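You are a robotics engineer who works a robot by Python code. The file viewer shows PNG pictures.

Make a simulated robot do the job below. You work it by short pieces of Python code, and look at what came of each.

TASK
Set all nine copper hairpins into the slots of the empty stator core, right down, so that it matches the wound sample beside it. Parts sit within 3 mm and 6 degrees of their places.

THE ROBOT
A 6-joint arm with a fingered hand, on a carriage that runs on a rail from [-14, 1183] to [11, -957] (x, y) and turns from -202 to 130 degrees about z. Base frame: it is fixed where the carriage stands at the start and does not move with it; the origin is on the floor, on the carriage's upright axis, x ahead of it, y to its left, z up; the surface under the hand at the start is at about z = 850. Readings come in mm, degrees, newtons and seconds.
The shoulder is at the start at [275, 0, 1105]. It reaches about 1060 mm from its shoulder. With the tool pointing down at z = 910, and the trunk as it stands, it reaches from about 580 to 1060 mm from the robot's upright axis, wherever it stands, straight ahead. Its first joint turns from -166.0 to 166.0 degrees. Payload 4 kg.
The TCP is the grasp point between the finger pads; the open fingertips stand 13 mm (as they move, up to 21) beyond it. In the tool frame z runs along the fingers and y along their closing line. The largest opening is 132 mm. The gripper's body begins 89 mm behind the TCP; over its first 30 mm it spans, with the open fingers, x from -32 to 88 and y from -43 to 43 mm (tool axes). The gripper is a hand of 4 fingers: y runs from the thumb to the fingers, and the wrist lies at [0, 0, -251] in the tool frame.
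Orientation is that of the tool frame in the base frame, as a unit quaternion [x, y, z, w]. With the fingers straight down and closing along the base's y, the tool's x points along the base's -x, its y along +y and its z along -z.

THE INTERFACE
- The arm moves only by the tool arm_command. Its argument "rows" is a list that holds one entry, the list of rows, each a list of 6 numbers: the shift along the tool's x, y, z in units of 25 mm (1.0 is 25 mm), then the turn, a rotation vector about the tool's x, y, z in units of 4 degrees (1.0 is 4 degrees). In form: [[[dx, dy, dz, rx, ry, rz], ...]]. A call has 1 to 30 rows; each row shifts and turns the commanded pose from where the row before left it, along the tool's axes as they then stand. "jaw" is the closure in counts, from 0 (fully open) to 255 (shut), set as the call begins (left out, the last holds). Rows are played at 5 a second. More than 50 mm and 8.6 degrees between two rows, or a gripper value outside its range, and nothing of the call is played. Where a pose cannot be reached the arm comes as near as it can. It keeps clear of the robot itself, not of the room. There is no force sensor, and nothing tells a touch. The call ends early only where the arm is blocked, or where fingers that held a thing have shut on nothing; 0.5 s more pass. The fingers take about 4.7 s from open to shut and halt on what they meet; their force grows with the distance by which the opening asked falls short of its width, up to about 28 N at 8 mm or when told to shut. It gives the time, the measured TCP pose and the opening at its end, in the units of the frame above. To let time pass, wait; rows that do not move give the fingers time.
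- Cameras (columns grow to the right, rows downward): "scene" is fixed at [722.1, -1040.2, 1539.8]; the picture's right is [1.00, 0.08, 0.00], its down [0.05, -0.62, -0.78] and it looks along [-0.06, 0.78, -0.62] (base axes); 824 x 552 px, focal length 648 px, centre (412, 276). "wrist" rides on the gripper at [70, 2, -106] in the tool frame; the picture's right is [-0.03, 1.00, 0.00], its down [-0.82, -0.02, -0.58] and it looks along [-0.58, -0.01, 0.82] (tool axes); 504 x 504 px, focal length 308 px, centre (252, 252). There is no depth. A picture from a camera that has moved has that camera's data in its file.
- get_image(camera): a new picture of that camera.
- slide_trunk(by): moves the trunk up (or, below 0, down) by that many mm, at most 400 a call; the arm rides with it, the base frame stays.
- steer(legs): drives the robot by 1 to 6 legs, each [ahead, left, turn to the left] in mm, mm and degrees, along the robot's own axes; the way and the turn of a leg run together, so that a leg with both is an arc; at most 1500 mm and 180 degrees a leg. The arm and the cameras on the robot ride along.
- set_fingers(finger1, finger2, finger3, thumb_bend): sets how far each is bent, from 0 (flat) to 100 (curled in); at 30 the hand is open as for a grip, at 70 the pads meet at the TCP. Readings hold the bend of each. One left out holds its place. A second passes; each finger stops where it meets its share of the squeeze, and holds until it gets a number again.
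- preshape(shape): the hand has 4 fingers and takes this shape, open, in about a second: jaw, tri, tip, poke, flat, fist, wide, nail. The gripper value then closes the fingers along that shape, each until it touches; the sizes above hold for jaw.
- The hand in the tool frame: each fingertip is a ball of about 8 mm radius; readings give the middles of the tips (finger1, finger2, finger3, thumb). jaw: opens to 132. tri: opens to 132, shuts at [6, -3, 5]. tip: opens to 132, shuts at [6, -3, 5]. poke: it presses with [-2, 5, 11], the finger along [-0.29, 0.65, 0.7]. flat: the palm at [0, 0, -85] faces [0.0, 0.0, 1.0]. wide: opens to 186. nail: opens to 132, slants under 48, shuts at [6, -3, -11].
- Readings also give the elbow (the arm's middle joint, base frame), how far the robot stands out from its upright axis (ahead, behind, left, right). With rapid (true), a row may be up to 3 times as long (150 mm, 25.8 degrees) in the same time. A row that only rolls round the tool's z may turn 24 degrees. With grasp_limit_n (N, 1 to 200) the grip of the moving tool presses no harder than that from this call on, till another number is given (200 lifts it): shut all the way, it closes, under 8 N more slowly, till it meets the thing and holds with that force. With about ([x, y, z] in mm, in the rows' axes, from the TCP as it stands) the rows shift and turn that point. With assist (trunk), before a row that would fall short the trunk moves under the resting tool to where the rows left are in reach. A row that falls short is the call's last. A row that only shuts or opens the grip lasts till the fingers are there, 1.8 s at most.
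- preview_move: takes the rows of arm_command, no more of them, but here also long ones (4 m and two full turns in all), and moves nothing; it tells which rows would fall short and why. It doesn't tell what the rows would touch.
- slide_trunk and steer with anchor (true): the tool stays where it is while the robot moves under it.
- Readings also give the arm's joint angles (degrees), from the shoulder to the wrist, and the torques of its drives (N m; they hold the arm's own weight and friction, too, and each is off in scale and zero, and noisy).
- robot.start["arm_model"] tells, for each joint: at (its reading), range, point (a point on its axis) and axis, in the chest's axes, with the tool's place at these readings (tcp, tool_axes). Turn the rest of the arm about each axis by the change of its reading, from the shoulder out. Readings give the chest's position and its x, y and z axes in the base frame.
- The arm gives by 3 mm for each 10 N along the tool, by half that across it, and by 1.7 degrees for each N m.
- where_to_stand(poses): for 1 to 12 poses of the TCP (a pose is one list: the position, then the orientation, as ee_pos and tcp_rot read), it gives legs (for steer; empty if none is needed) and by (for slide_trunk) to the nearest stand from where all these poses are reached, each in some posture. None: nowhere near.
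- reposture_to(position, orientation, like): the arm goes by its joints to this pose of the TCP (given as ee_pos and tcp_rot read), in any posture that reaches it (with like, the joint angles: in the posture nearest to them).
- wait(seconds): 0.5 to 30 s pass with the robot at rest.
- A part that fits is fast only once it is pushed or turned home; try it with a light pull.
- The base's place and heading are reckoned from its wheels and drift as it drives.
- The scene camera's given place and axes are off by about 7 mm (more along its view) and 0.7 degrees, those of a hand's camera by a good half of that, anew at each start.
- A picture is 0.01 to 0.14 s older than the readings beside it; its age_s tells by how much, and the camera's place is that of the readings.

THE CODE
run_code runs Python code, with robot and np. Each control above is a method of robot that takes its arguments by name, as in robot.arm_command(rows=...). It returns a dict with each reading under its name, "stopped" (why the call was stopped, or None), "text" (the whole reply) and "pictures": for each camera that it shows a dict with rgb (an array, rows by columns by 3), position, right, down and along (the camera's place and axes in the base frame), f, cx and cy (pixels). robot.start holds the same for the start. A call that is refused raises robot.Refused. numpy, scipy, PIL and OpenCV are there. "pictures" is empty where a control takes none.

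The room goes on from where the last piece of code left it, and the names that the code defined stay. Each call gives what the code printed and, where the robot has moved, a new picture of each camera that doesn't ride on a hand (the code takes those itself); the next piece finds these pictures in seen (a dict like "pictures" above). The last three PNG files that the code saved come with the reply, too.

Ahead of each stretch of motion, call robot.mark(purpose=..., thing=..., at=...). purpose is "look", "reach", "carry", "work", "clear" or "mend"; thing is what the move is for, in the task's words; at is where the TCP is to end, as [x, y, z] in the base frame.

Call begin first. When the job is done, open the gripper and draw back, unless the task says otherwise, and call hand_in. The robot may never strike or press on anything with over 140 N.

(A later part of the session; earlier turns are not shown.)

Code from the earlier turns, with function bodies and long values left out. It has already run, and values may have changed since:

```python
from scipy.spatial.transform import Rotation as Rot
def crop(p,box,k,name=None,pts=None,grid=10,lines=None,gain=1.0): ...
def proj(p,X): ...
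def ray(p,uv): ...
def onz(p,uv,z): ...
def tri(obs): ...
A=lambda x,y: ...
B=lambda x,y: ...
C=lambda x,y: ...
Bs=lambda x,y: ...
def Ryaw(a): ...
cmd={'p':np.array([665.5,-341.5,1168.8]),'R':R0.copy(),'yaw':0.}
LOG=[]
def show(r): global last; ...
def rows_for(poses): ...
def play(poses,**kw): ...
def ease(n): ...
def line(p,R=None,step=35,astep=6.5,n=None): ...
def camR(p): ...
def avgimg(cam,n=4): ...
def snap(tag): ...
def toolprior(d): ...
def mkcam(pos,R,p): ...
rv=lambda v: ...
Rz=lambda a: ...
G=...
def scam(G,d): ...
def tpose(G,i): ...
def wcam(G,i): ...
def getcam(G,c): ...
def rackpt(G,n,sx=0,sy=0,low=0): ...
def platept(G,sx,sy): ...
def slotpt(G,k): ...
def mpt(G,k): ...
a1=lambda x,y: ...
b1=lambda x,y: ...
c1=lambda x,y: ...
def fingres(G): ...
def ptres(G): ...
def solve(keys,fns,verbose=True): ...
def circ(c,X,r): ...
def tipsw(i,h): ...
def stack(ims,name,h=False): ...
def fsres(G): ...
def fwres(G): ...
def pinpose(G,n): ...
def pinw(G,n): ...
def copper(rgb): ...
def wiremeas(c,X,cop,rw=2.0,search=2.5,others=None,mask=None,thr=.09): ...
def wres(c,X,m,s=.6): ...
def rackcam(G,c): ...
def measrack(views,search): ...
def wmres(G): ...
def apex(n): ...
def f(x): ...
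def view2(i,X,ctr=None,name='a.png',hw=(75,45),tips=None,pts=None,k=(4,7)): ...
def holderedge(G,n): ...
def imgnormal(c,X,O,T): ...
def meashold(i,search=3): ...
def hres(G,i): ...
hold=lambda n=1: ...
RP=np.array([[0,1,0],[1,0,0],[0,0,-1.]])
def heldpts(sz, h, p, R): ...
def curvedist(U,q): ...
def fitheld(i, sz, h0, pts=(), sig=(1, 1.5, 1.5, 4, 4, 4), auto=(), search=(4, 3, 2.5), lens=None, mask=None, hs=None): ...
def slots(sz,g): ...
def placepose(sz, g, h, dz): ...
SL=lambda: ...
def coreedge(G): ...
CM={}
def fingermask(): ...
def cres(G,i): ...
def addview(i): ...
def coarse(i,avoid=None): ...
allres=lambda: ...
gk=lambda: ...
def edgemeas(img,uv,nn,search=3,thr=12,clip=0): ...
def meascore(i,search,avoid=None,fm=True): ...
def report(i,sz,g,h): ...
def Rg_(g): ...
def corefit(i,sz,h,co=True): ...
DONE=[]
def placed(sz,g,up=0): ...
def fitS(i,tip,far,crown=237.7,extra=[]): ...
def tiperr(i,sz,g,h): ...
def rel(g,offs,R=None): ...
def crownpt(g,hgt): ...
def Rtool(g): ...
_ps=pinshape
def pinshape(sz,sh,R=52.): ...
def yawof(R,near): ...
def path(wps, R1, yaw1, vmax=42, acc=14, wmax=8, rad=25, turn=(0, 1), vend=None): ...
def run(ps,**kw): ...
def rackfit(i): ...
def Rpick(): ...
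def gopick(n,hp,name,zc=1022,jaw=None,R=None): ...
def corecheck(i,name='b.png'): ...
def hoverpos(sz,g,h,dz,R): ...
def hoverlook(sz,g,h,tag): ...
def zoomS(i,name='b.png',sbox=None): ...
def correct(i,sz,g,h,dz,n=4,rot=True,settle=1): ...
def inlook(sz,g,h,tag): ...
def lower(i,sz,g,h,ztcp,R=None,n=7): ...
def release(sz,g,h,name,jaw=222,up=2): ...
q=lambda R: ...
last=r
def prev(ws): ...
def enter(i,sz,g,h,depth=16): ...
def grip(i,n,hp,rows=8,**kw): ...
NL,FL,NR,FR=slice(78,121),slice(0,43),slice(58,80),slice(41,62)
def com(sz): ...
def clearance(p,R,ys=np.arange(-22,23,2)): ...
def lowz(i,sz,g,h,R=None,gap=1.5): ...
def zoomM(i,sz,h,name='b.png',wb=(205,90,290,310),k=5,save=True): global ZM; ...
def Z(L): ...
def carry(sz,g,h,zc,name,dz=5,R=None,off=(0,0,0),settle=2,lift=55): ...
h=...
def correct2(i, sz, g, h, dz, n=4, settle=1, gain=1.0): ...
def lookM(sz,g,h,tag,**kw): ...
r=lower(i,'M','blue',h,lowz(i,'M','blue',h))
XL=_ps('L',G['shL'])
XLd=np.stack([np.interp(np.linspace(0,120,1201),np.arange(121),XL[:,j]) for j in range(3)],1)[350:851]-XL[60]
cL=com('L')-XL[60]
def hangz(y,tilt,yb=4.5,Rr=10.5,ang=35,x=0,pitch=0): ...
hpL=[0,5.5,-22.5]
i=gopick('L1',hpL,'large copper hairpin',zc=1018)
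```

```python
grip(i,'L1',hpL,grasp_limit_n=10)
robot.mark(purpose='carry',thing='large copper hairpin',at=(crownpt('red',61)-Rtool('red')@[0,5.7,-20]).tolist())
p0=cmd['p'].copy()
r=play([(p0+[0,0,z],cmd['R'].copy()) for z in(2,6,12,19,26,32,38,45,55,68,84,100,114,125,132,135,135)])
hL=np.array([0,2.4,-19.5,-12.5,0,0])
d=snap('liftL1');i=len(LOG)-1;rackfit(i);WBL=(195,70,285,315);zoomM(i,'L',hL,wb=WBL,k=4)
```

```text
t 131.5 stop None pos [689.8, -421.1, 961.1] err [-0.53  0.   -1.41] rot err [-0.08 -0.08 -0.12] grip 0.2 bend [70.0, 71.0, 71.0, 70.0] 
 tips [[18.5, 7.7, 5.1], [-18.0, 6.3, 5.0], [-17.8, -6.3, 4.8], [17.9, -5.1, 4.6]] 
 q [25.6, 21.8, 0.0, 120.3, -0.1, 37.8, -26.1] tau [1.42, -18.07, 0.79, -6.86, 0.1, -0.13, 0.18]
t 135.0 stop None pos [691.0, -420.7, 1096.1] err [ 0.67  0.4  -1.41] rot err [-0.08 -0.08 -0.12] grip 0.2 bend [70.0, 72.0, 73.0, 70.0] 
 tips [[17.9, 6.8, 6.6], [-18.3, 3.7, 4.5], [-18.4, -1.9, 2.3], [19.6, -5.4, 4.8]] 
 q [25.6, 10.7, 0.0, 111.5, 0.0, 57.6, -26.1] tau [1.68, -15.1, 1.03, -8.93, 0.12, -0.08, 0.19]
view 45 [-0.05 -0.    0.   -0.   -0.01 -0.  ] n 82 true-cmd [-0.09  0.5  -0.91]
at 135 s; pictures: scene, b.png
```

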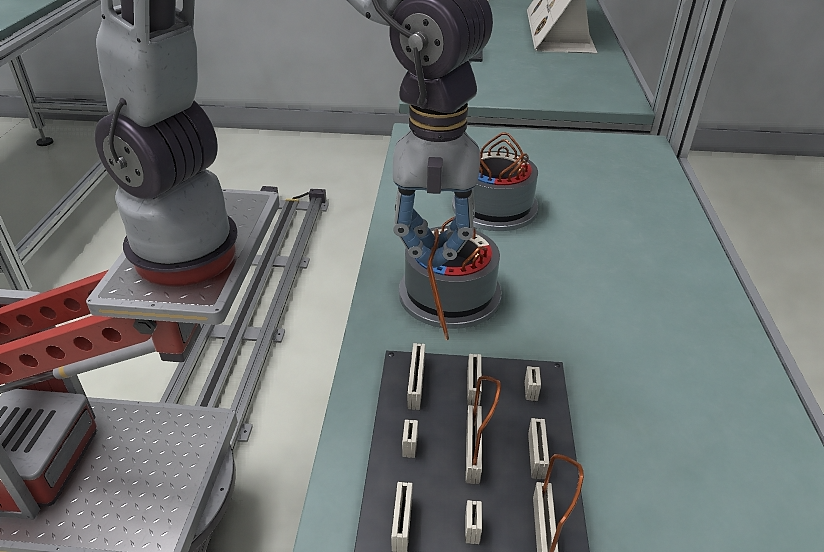

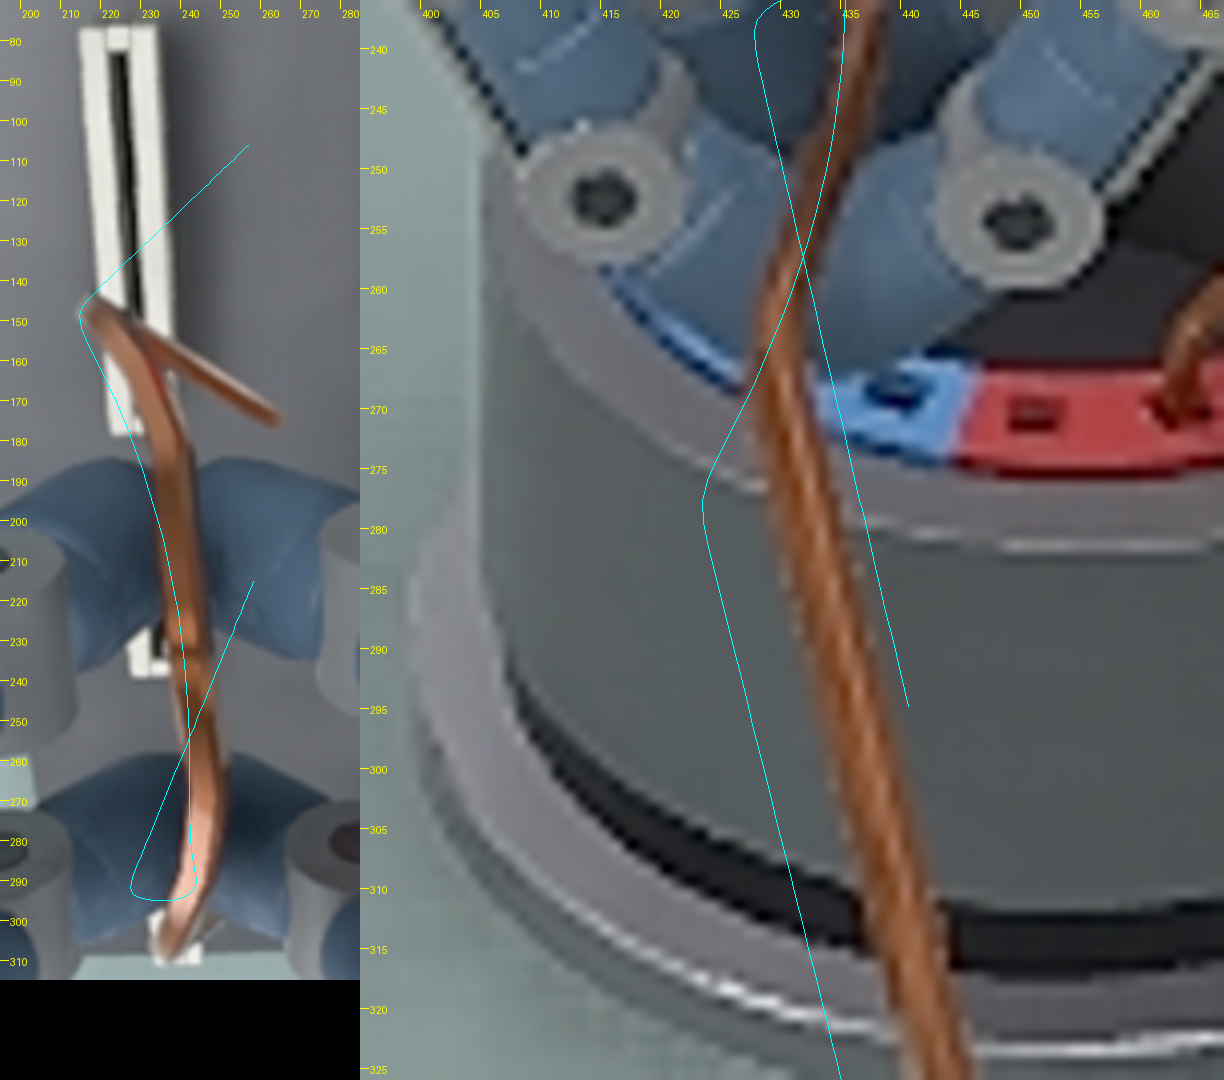

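```python
h=fitheld(i,'L',np.array([15,2,-19,-12.5,-22,0.]),Z([(-1,272,417),(NL,200,372),(slice(70,95),93,310),(slice(55,90),175,470),(slice(35,80),182,600),(slice(30,70),205,800),(slice(25,50),170,945),(slice(0,35),205,933),(slice(0,35),850,700),(slice(0,35),925,1030),(slice(25,50),775,345),(slice(30,70),855,50)])+[('s',0,(447.5,338.5),np.array([1,1.5]))],sig=(10,5,5,8,15,8))
X=heldpts('L',h,*tpose(G,i));view2(i,X,hw=(100,75),k=(3,4))
p,R=tpose(G,i);Q=rv(h[3:6])@RP;print('com in tool',h[:3]+Q@cL,'tips',X[0],X[-1])
print(robot.get_image(camera='wrist')['text'])
crop(robot.get_image(camera='wrist')['pictures']['wrist'],(140,70,340,330),4,'b.png',grid=20)
```

```text
held [ 19.95   2.59 -16.06 -14.19 -29.85  -8.1 ] +- [0.65 0.15 1.27 0.24 0.47 0.47] {} res [ 0.75  0.14  0.3  -0.49  0.01 -0.02  0.43 -0.08 -0.09  0.   -0.38  0.01 -0.85 -0.55  1.36  1.56 -0.47  0.1  -0.32  0.07  0.11 -0.02  0.41  0.1  -1.8  -0.94]
com in tool [-8.63  3.82 32.42] tips [ 712.16 -497.42 1025.02] [ 706.05 -429.14  984.42]
taken
at 135 s; pictures: a.png, b.png
```

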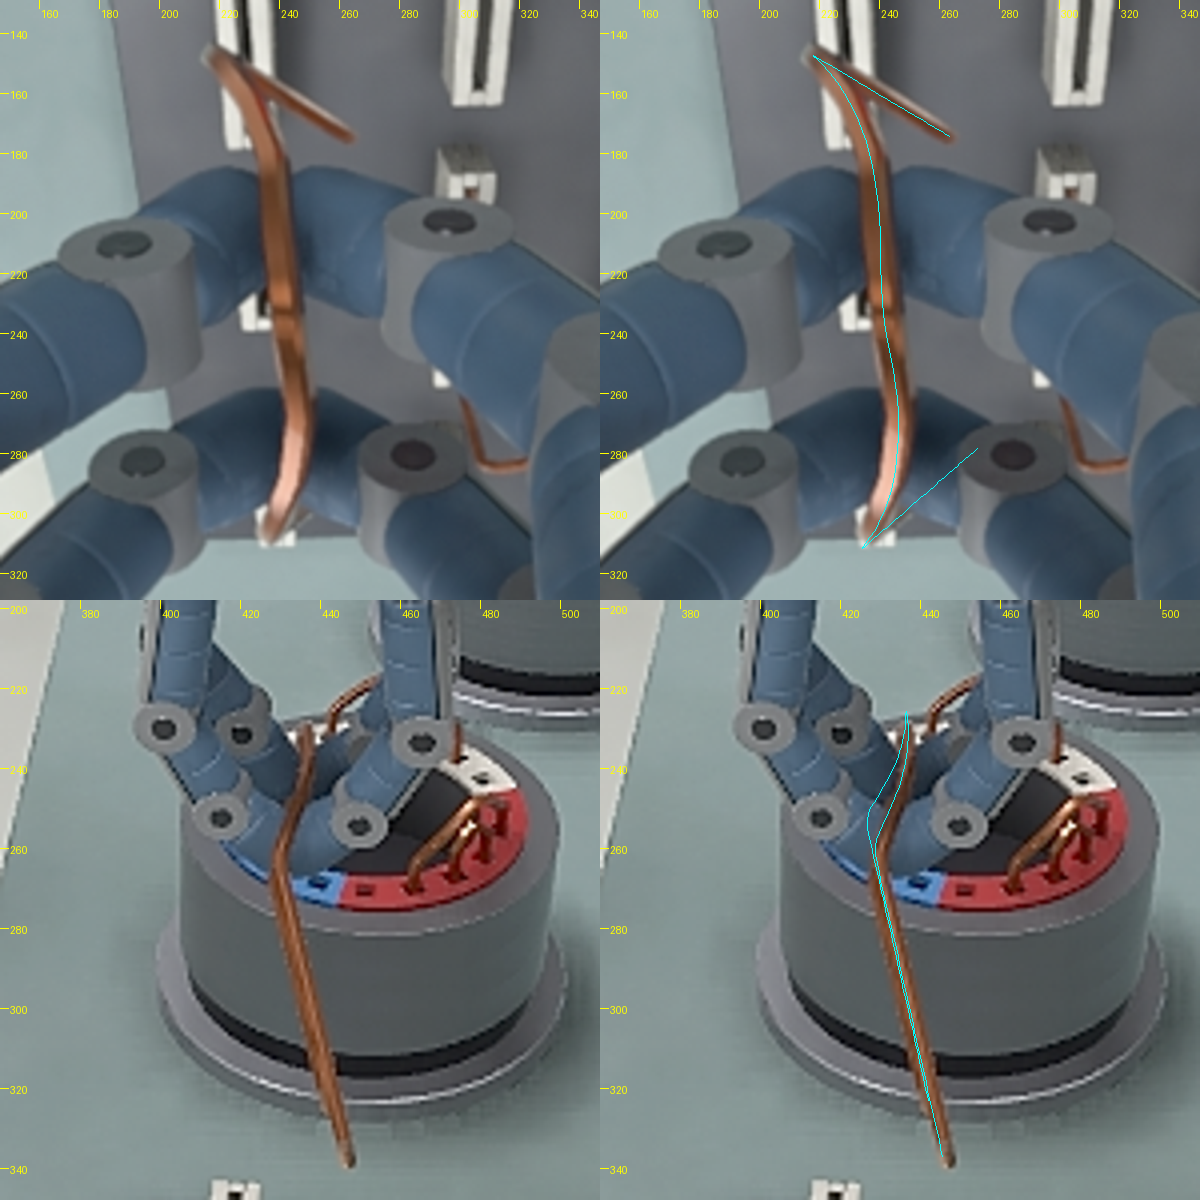

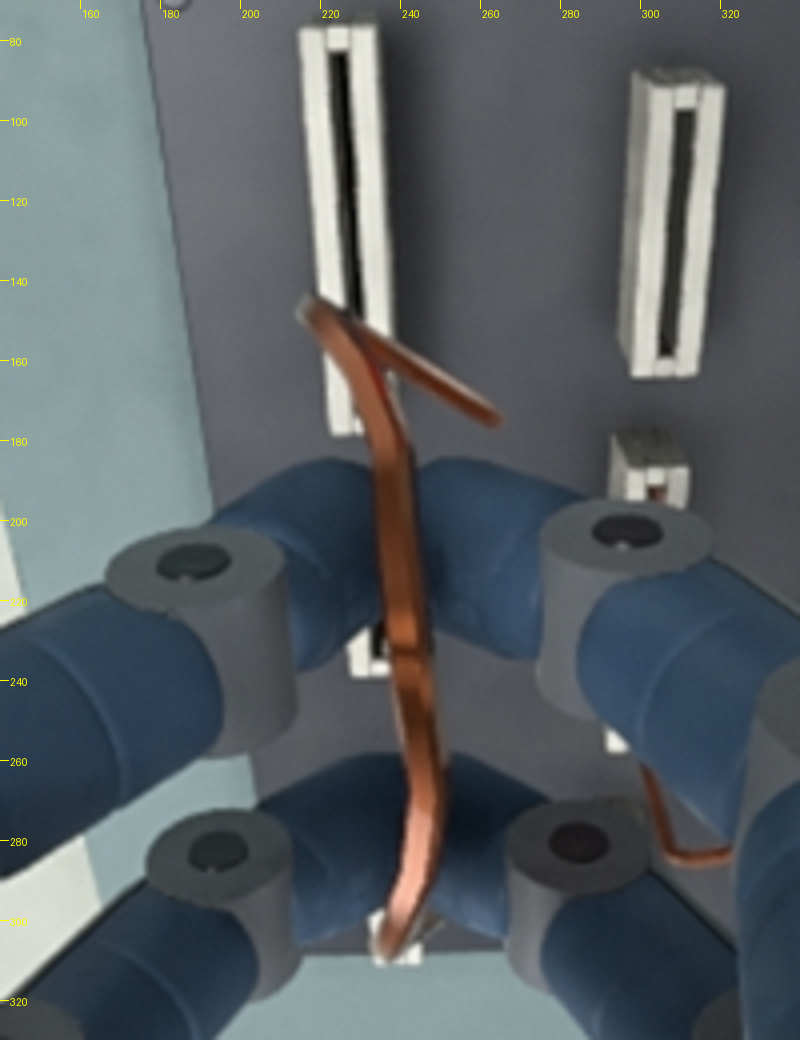

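```python
h=fitheld(i,'L',np.array([19,2,-10,-13,-30,-7.]),Z([(-1,272,417),(NL,200,372),(slice(70,95),93,310),(slice(55,90),175,470),(slice(35,80),182,600),(slice(30,70),205,800),(35,168,950),(slice(0,35),205,933),(slice(0,35),850,700),(slice(0,35),925,1030),(slice(25,50),775,345),(slice(30,70),855,50)])+[('s',0,(447.3,338.3),np.array([1,1.])),('s',62,(436.3,230.5),np.array([1,.7]))],sig=(10,5,2,8,15,8))
def levelR(sz,g,h,lean):
    return Rg_(g)@rv([0,lean,0])@(rv(h[3:6])@RP).T
R=levelR('L','red',h,-13.5);tg=hoverpos('L','red',h,8,R);print(tg,R[:,2])
ps=path([np.r_[cmd['p'][:2]+[10,30],1108],np.r_[tg[:2],1108],tg],R,-130,turn=(0,2),vmax=20,acc=3,vend=2,wmax=3.5,rad=18)
ps+=[ps[-1]]*2
def pinclear(ps,sz,h):
    Y=np.concatenate([placed(s,g) for s,g in DONE])
    return np.array([np.min(np.linalg.norm(heldpts(sz,h,p,R)[:,None]-Y,axis=2))-4 for p,R in ps])
print(len(ps),pinclear(ps,'L',h));t=robot.preview_move(rows=[rows_for(ps)])['text'];print(t);assert t.startswith('every')
r=run(ps)
i=lookM('L','red',h,'hovRedL',wb=(195,125,305,325),k=4)
```

```text
held [ 19.48   2.48 -13.66 -14.29 -30.1   -8.55] +- [0.53 0.15 0.86 0.21 0.51 0.29] {} res [ 0.81  0.35  0.45 -0.74 -0.07 -0.34  0.44 -0.07  0.02 -0.   -0.66  0.    0.95  0.1   2.34  2.81 -0.28  0.06 -0.29  0.07  0.42 -0.08 -0.16 -0.03 -1.17  0.5
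 -0.04 -2.95]
[ 720.43 -228.13 1051.97] [ 0.33  0.39 -0.86]
25 [164.37 160.29 153.67 144.08 130.58 113.38  96.27  80.16  65.36  51.96  39.92  29.47  23.66  26.73  36.43  38.96  32.75  24.3   18.52  15.47  14.38  14.13
  14.07  14.07  14.07]
every row is in reach
fingertips at the last pose, as now bent (base frame): [[738.0, -219.0, 1054.0], [713.0, -239.0, 1038.0], [709.0, -236.0, 1039.0], [730.0, -211.0, 1056.0]]
t 140.1 stop None pos [719.9, -228.0, 1049.6] err [-0.53  0.13 -2.37] rot err [-0.22 -0.14  0.34] grip 0.2 bend [72.0, 70.0, 71.0, 70.0] 
 tips [[18.2, 3.0, 4.4], [-17.3, 7.5, 5.0], [-18.0, -5.5, 4.9], [19.5, -3.1, 4.1]] 
 q [16.1, 7.5, 0.0, 130.8, 48.4, 38.9, -9.9] tau [1.66, -13.35, 0.79, -7.77, 0.47, 0.01, 0.23]
coarse (np.float64(-25.362590842255113), np.float64(0.5), np.float64(0.0))
view 46 [ 0.25 -0.22  0.24  0.   -0.   -0.03] n 10 rms px 0.19 true-cmd [-0.48  0.14 -0.96]
tips-slots (radial,tang,up): [ 0.13 -0.14  7.11] [-0.18 -0.17  7.1 ] rot [  0.02 -13.76   0.22]
at 140 s; pictures: scene, b.png
```

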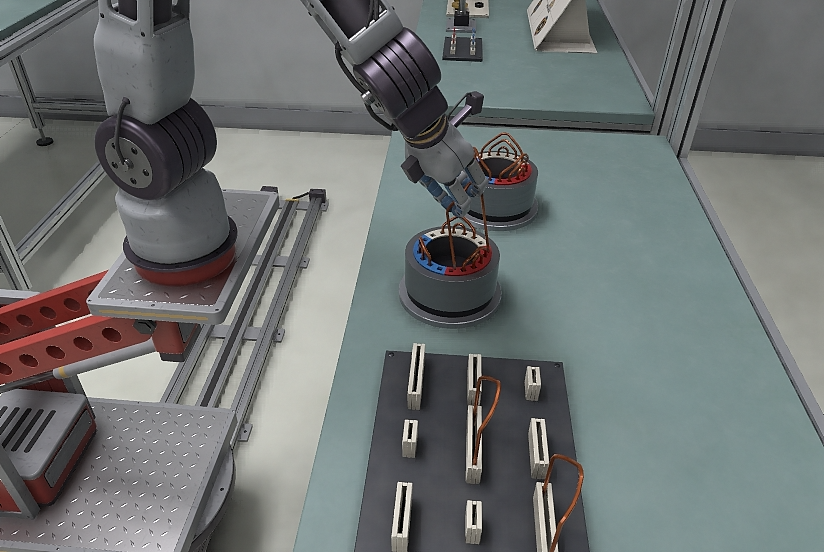

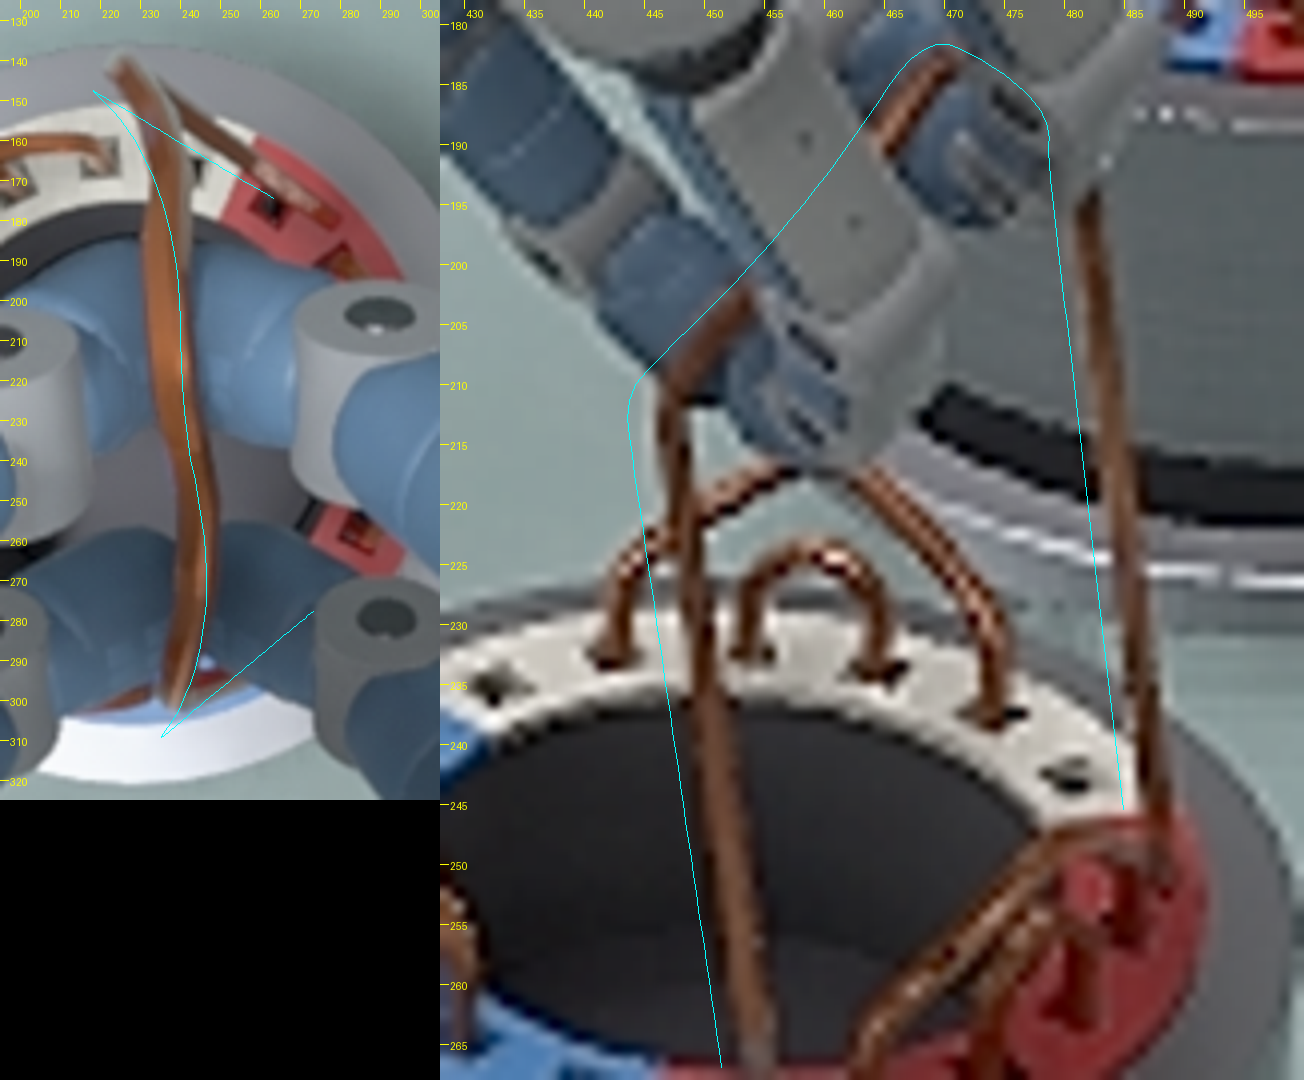

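```python
c=wcam(G,i);crop(c,(120,125,330,335),5,'a.png',pts=np.r_[CM[i][:,1:3],proj(c,SL())],grid=20,gain=1.2)
cs=scam(G,LOG[i]);crop(cs,(435,235,500,280),16,'c.png',pts=proj(cs,SL()),grid=5,gain=1.3)
```

```text
at 140 s; pictures: a.png, c.png
```

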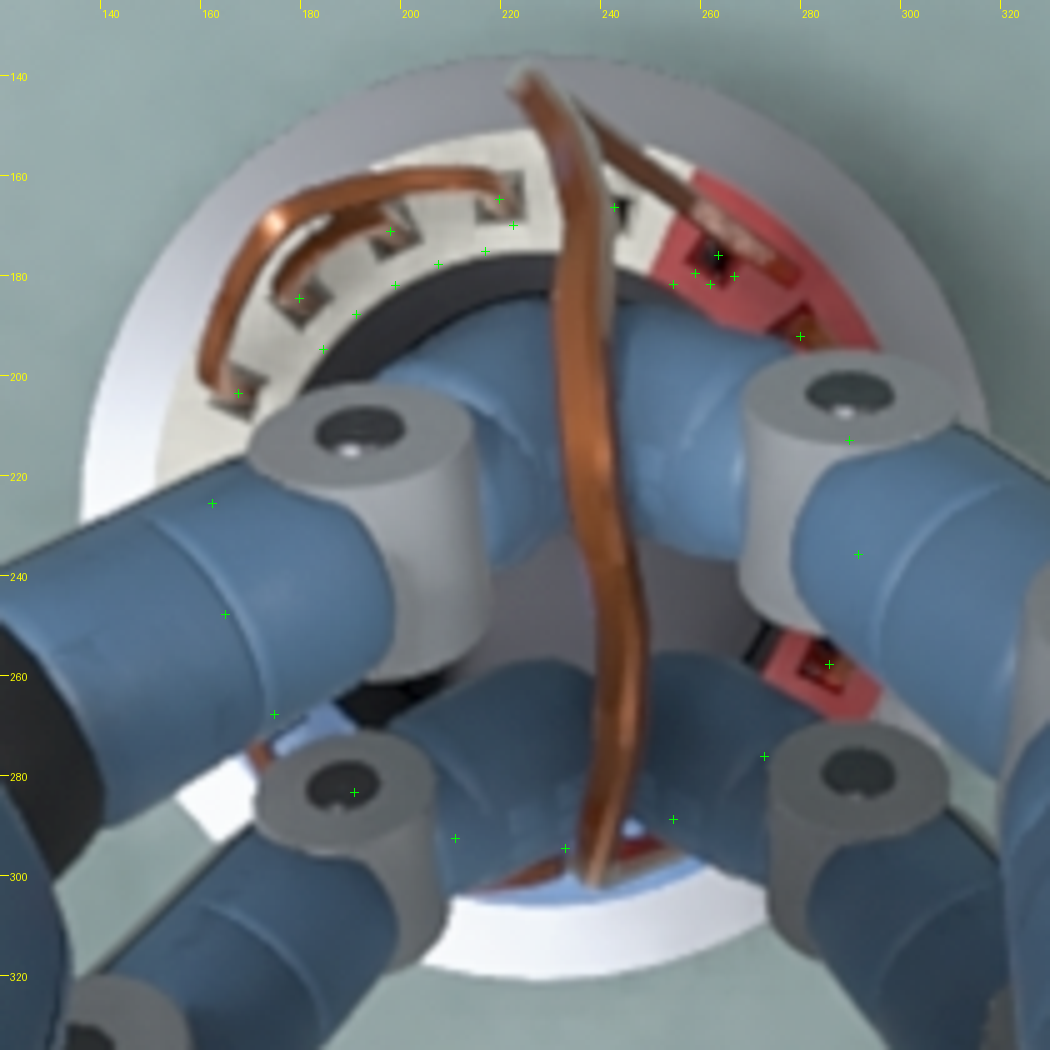

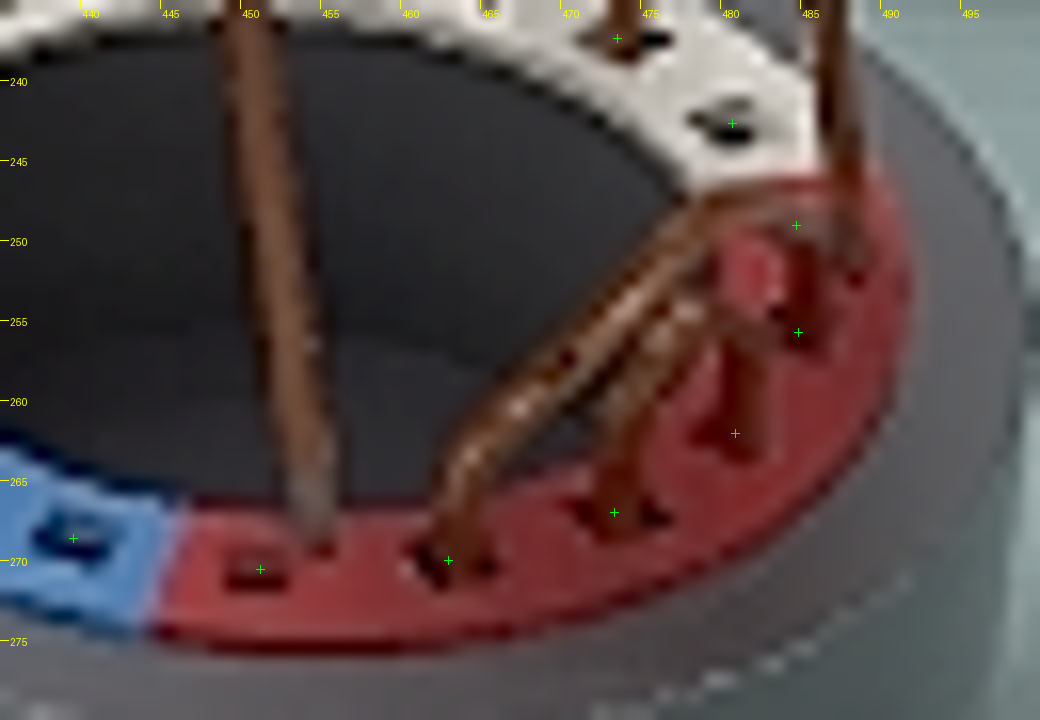

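```python
NL_,FL_,NR_,FR_=slice(83,121),slice(0,38),slice(58,86),slice(35,63)
ptsL=Z([(NR_,160,170),(NR_,168,340),(FR_,198,520),(FR_,185,640),(NL_,215,135),(NL_,1090,230),(NL_,1125,520),(FL_,683,490),(FL_,722,800),(FR_,712,335),(FR_,915,105)])+[('w',-1,(278.3,179.5),.7),('s',-1,(488.2,251.8),np.array([.5,.8])),('s',0,(454.6,268.6),np.array([.5,.8])),('w',FL_,(253,296.3),.7),('w',83,(225.5,141.5),1.),('w',37,(238.5,299.7),1.)]
h=fitheld(i,'L',np.array([22,1,-10,-16,-32,-7.]),ptsL,sig=(10,5,5,8,15,8))
report(i,'L','red',h);print(tri([(c,np.array((278.3,179.5))),(cs,np.array((488.2,251.8)))]))
print(np.linalg.norm(heldpts('L',h,np.zeros(3),np.eye(3))[:,None]-np.array(last['fingertips']),axis=2).min(0))
zoomM(i,'L',h,wb=(195,125,305,325),k=4)
```

```text
held [ 25.59   0.7   -7.3  -19.84 -35.72 -10.51] +- [0.66 0.2  0.64 0.22 0.43 0.41] {} res [-3.16  0.27  0.68 -0.08  0.24 -0.01 -1.44 -0.32  0.07 -0.09  0.49 -0.05  0.57 -0.07  0.43 -0.06 -0.14  0.02  0.66  0.65  1.17  0.81 -0.06  0.86  0.3  -0.2
  0.73  0.39  0.61  1.73 -0.87 -0.12 -0.51 -0.05]
tips-slots (radial,tang,up): [10.5  -4.31 11.34] [10.86 -4.77  3.05] rot [ -5.96 -19.24   0.74]
(array([ 768.86, -209.8 ,  942.57]), [array([-0.3,  0.3]), array([0.2, 0. ])])
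[12.67 12.35 11.27 11.86]
at 140 s; pictures: b.png
```

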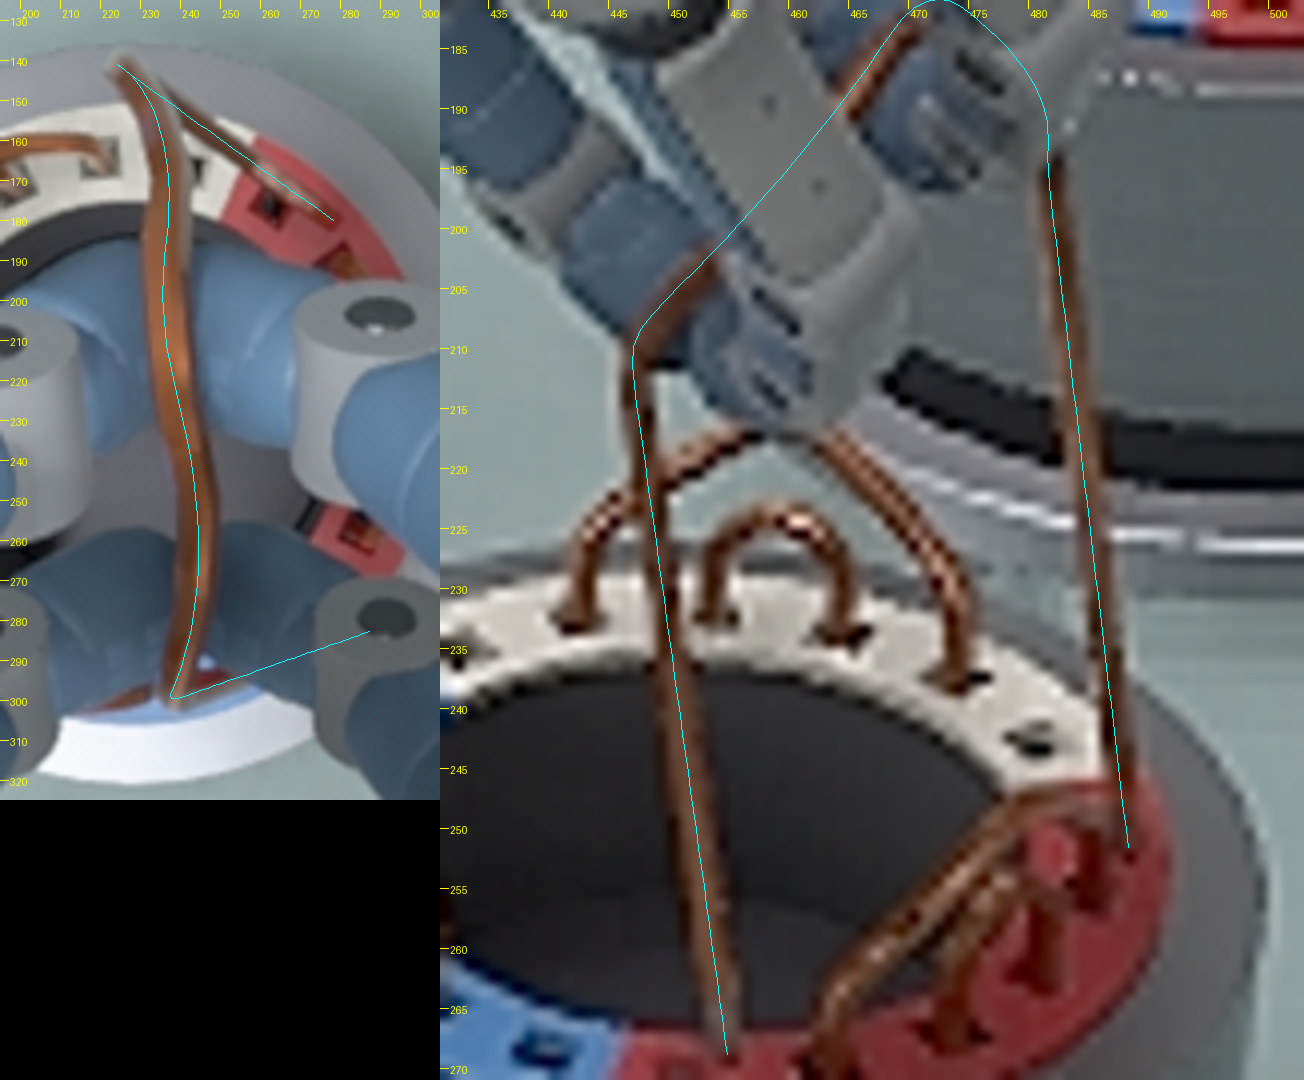

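```python
def balance(i,h,g):
    p,R=tpose(G,i);X=heldpts('L',h,p,R);a=Rg_(g);cm=p+R@(h[:3]+rv(h[3:6])@RP@cL);T=np.array(LOG[i]['r']['fingertips'])
    for nm,t in(('front',(T[0]+T[3])/2),('back',(T[1]+T[2])/2)):
        t=p+R@t;dd=np.linalg.norm(X-t,axis=1);j=np.argmin(dd);print(nm,'ball-com',a.T@(t-cm),'wire-com',a.T@(X[j]-cm),j,round(dd[j],1))
    print('apex-com',a.T@(X[60]-cm))
balance(i,h,'red')
r=robot.wait(seconds=0.7);show(r)
crop(robot.get_image(camera='wrist')['pictures']['wrist'],(195,125,305,325),5,'a.png',lines=[proj(c,heldpts('L',h,*tpose(G,i)))],gain=1.2)
```

```text
front ball-com [-5.99  6.06 42.45] wire-com [-4.13 13.95 51.11] 64 11.9
back ball-com [ -7.91 -24.89  23.16] wire-com [ -8.93 -31.85  30.32] 41 10.0
apex-com [-4.75  5.86 55.79]
t 140.8 stop None pos [720.0, -228.1, 1049.8] err [-0.43  0.03 -2.17] rot err [-0.22 -0.14  0.34] grip 0.2 bend [72.0, 70.0, 71.0, 70.0] 
 tips [[18.2, 3.0, 4.4], [-17.3, 7.5, 5.0], [-18.0, -5.5, 4.9], [19.5, -3.1, 4.1]] 
 q [16.1, 7.4, 0.0, 130.8, 48.4, 38.9, -9.9] tau [1.67, -13.03, 0.85, -7.43, 0.56, 0.02, 0.19]
at 141 s; pictures: scene, a.png
```

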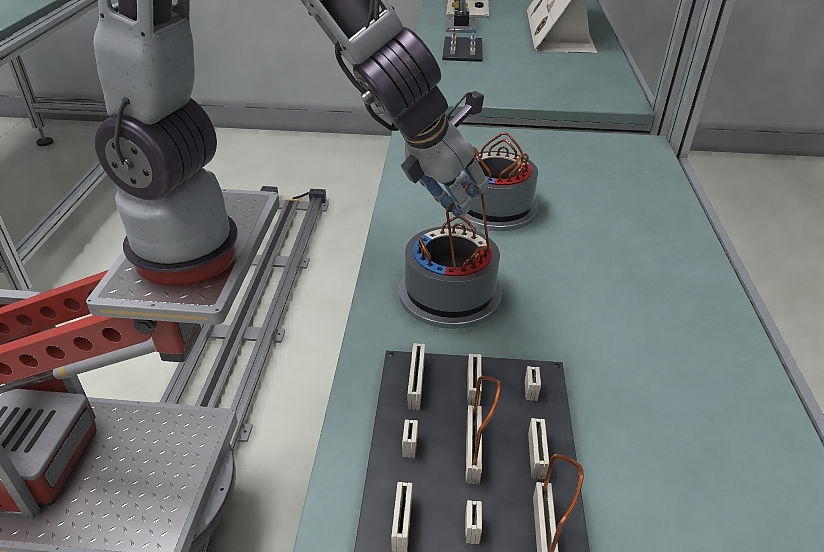

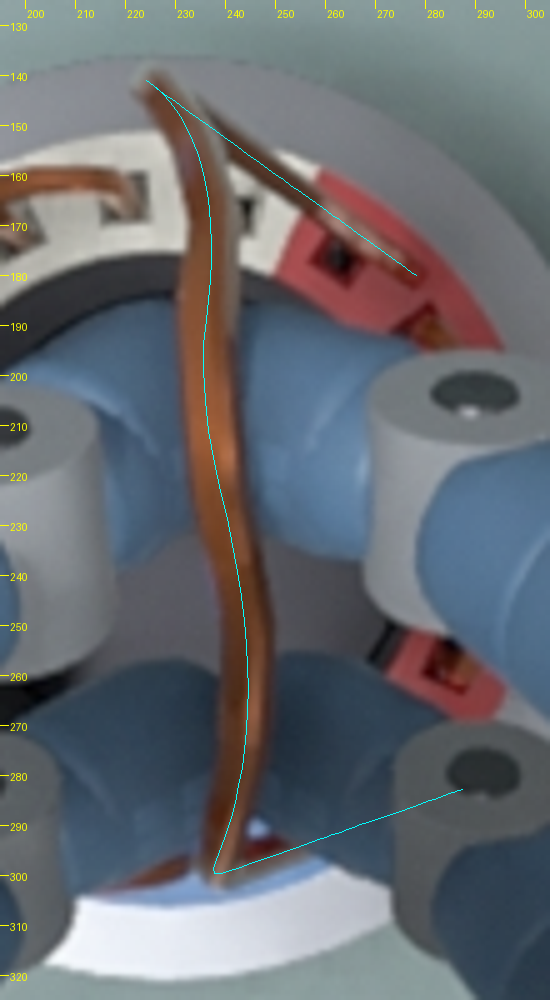

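```python
def relax(i,h,R,j=(62,41)):
    # turn the pin about its support line until the centre of mass hangs under it, for tool rotation R
    X=heldpts('L',h,np.zeros(3),np.eye(3));a=X[j[0]];u=X[j[1]]-a;u/=np.linalg.norm(u);cm=h[:3]+rv(h[3:6])@RP@cL
    best=min(np.arange(-25,25,.1),key=lambda t:(R@(rv(u*t)@(cm-a)))[2]);Q=rv(u*best);print('relax',best)
    return np.r_[a+Q@(h[:3]-a),Rot.from_matrix(Q@rv(h[3:6])).as_rotvec(degrees=True)]
h2=relax(i,h,tpose(G,i)[1]);h2=h+(h2-h)*.75;report(i,'L','red',h2)
p0,R0_=tpose(G,i);X=heldpts('L',h2,p0,R0_);s=slots('L','red');a=X[-1]-X[0];b=s[1]-s[0];a/=np.linalg.norm(a);b/=np.linalg.norm(b)
R=Rot.from_rotvec(np.cross(a,b)).as_matrix()@R0_;p=hoverpos('L','red',h2,7,R);print(p-p0)
ps=line(cmd['p']+p-p0,R@R0_.T@cmd['R'],n=5);r=play(ps+[ps[-1]]*2)
h=h2;WB2=(195,125,305,325)
def zoomM(i,sz,h,name='b.png',wb=(205,90,290,310),k=5,save=True):
    global ZM
    cw=wcam(G,i);cs=scam(G,LOG[i]);X=heldpts(sz,h,*tpose(G,i));U=proj(cs,X);u=((U.min(0)+U.max(0))/2).astype(int);w=28;v=int(U[:,1].max())+12
    sb=(u[0]-w,v-100,u[0]+w,v);ZM=(wb,k,sb)
    if save:stack([crop(cw,wb,k,gain=1.3,grid=10,lines=[proj(cw,X)],pts=proj(cw,SL())),crop(cs,sb,12,gain=1.3,grid=5,lines=[proj(cs,X)],pts=proj(cs,SL()))],name,True)
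i=lookM('L','red',h,'hovRedL2',wb=WB2,k=6)
```

```text
relax -7.499999999999751
tips-slots (radial,tang,up): [ 3.12 -2.3   9.18] [-1.   -2.79  1.76] rot [ -4.94 -14.52   3.64]
[-5.31 -3.86  0.45]
t 142.4 stop None pos [713.9, -231.8, 1050.0] err [-1.22  0.19 -2.42] rot err [-0.2  -0.02 -0.18] grip 0.2 bend [72.0, 70.0, 71.0, 70.0] 
 tips [[18.2, 3.0, 4.4], [-17.3, 7.5, 5.0], [-18.0, -5.5, 4.9], [19.5, -3.1, 4.1]] 
 q [19.2, 6.7, 0.0, 134.4, 58.9, 39.0, -19.1] tau [1.06, -11.8, 0.86, -7.38, 0.46, 0.23, 0.22]
coarse (np.float64(-23.473473704300442), np.float64(0.0), np.float64(-0.5))
view 47 [-0.23 -0.67 -0.09 -0.01  0.    0.  ] n 6 rms px 0.07 true-cmd [-1.64  0.05 -1.8 ]
tips-slots (radial,tang,up): [-1.36 -1.17  6.17] [-0.8  -1.21  5.95] rot [ -0.21 -14.34  -0.38]
at 142 s; pictures: scene, b.png
```

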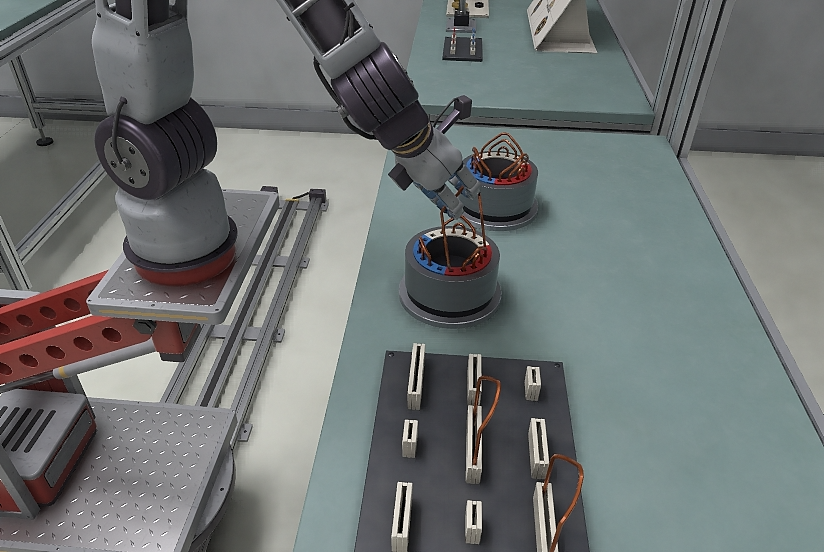

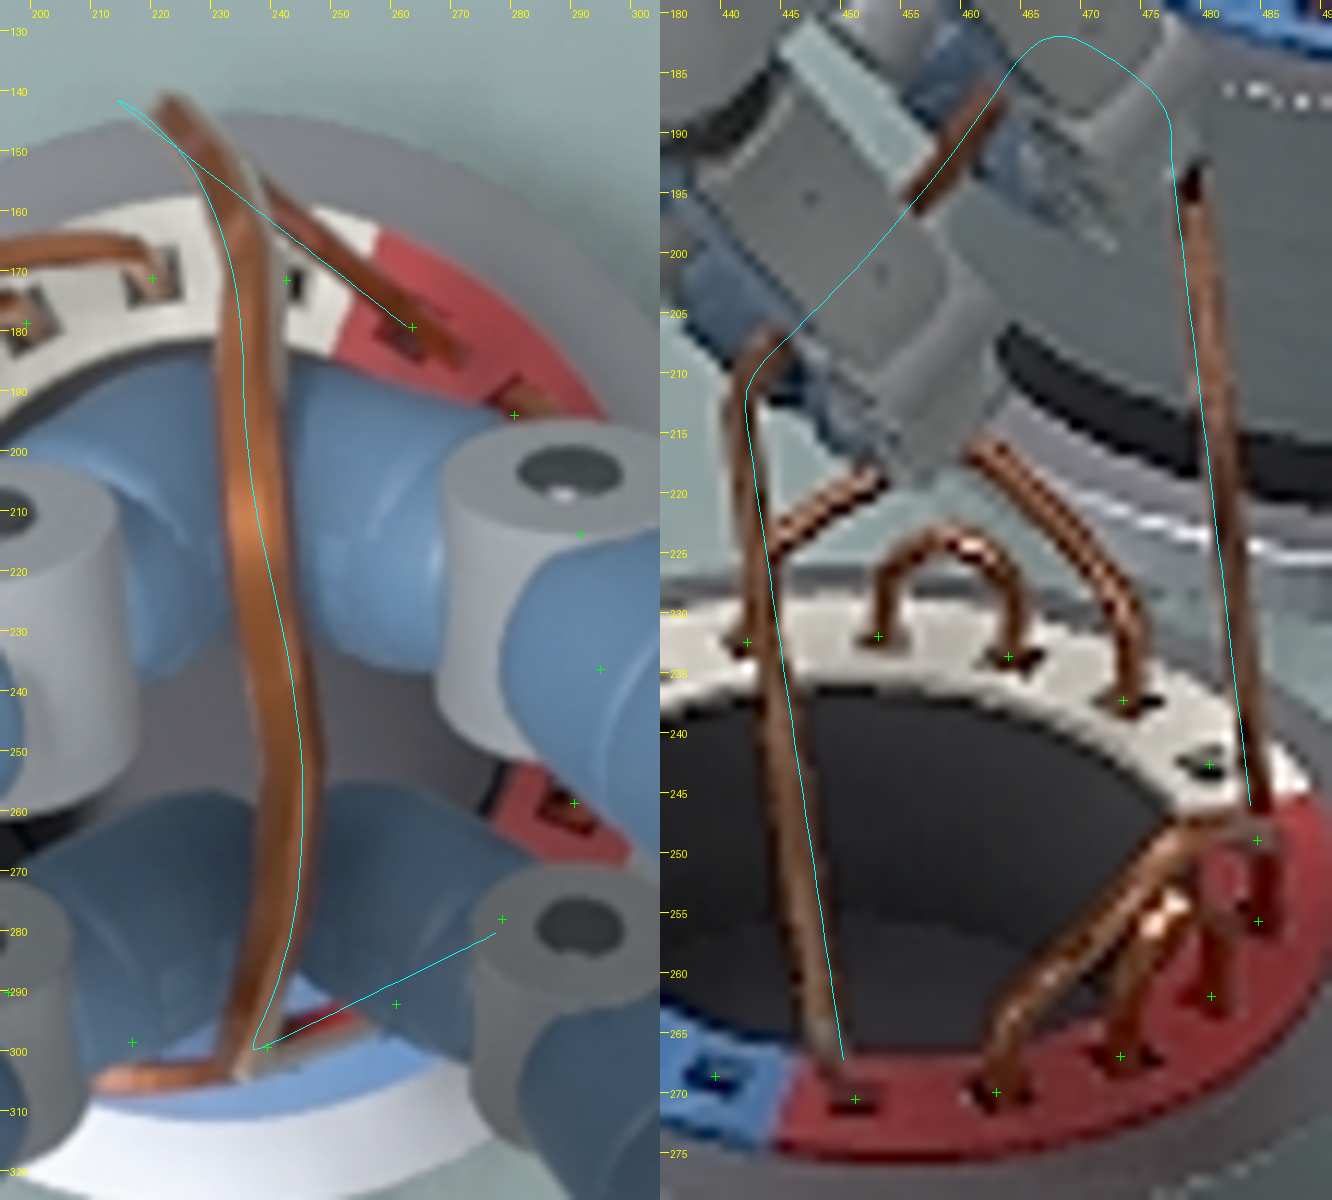

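```python
h=fitheld(i,'L',h,Z([(-1,452,350),(NL_,340,250),(83,172,108),(NR_,250,300),(NR_,258,520),(FR_,295,760),(FR_,272,960),(37,240,1068),(FL_,350,1022),(NL_,1195,200),(NL_,1228,520),(NL_,1252,770),(FL_,745,480),(FL_,800,870),(0,825,1075),(FR_,955,150),(FR_,765,355)]),sig=(10,5,5,8,15,8))
report(i,'L','red',h);balance(i,h,'red')
```

```text
held [ 24.74   1.29  -7.12 -17.06 -36.31  -9.24] +- [0.79 0.18 0.75 0.25 0.52 0.38] {} res [ 1.12 -0.01  0.68 -0.83 -1.76  0.46 -2.11  0.19 -0.33  0.03  0.47 -0.02 -0.45 -0.13 -0.43 -1.27  0.16  0.42  0.6  -0.07  0.   -0.   -0.72  0.08  0.26 -0.04
  0.04 -0.01  0.57 -0.17  0.45  0.35  0.52  0.52]
tips-slots (radial,tang,up): [-0.46 -4.87  6.66] [ 5.09 -5.11  5.07] rot [ -1.69 -15.89  -3.82]
front ball-com [-3.12  3.35 43.67] wire-com [-0.47  9.63 52.26] 64 11.0
back ball-com [ -6.87 -25.56  21.68] wire-com [ -8.64 -32.28  29.76] 42 10.7
apex-com [-1.42  1.22 56.26]
at 142 s; pictures: none, as the robot has not moved
```

```python
r=correct2(i,'L','red',h,4.5,n=5,settle=1)
i=lookM('L','red',h,'hovRedL3',wb=WB2,k=6)
```

```text
t 143.7 stop None pos [714.2, -230.9, 1048.0] err [-0.83 -0.96 -2.78] rot err [-0.14 -0.    0.26] grip 0.2 bend [72.0, 70.0, 71.0, 70.0] 
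 tips [[18.2, 3.0, 4.4], [-17.3, 7.5, 5.0], [-18.0, -5.5, 4.9], [19.5, -3.1, 4.1]] 
 q [20.3, 8.3, 0.0, 133.4, 59.1, 42.1, -24.0] tau [1.87, -13.02, 1.0, -7.2, 0.63, 0.2, 0.22]
coarse (np.float64(-23.012406420372184), np.float64(1.0), np.float64(-0.5))
view 48 [ 0.46 -0.81 -0.03 -0.01 -0.01 -0.02] n 4 rms px 0.13 true-cmd [-0.62 -0.42 -2.53]
tips-slots (radial,tang,up): [1.29 0.55 3.75] [0.76 0.51 3.84] rot [  0.12 -15.92   0.37]
at 144 s; pictures: scene, b.png
```

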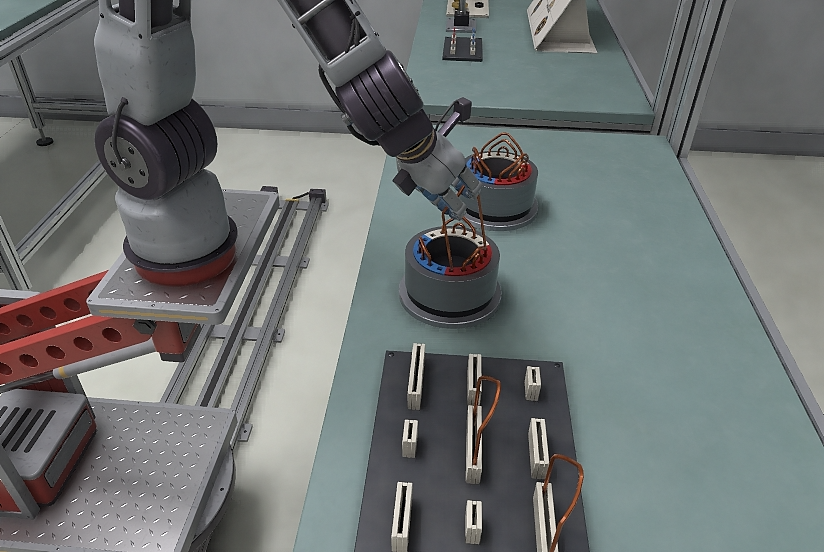

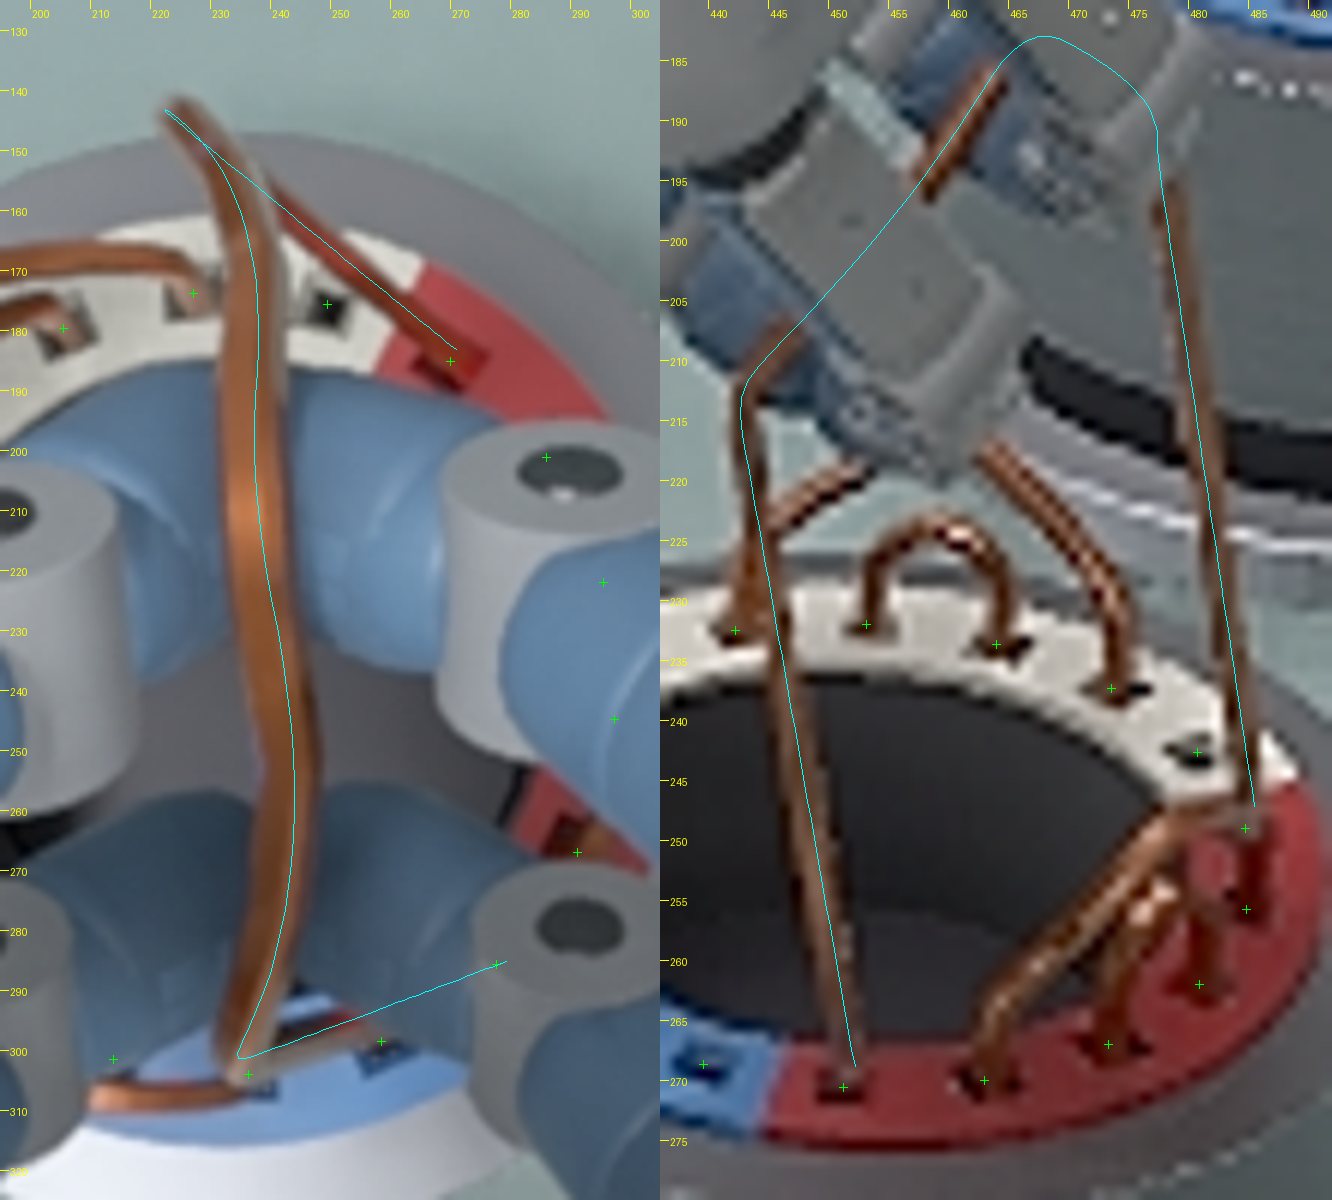

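```python
r=play(rel('red',[[-.5,-.1,-1.2],[-.9,-.2,-3],[-.9,-.2,-5],[-.7,-.2,-7],[-.4,-.2,-8]]))
i=lookM('L','red',h,'mouthRedL',wb=WB2,k=6)
```

```text
t 144.9 stop None pos [715.2, -230.1, 1040.1] err [ 0.61 -0.26 -2.68] rot err [-0.11  0.01  0.16] grip 0.2 bend [72.0, 70.0, 71.0, 70.0] 
 tips [[18.2, 3.0, 4.4], [-17.3, 7.5, 5.0], [-18.0, -5.5, 4.9], [19.5, -3.1, 4.1]] 
 q [20.2, 9.1, 0.0, 133.8, 60.2, 41.5, -25.3] tau [1.5, -13.44, 0.67, -7.28, 0.56, 0.22, 0.19]
coarse (np.float64(-25.2305230211417), np.float64(-1.5), np.float64(0.5))
view 49 [-1.16 -0.15  0.05 -0.    0.02  0.02] n 9 rms px 0.14 true-cmd [-0.29  0.18 -1.54]
tips-slots (radial,tang,up): [ 0.66  1.04 -3.28] [ 0.19  1.   -3.17] rot [  0.13 -15.87   0.33]
at 145 s; pictures: scene, b.png
```

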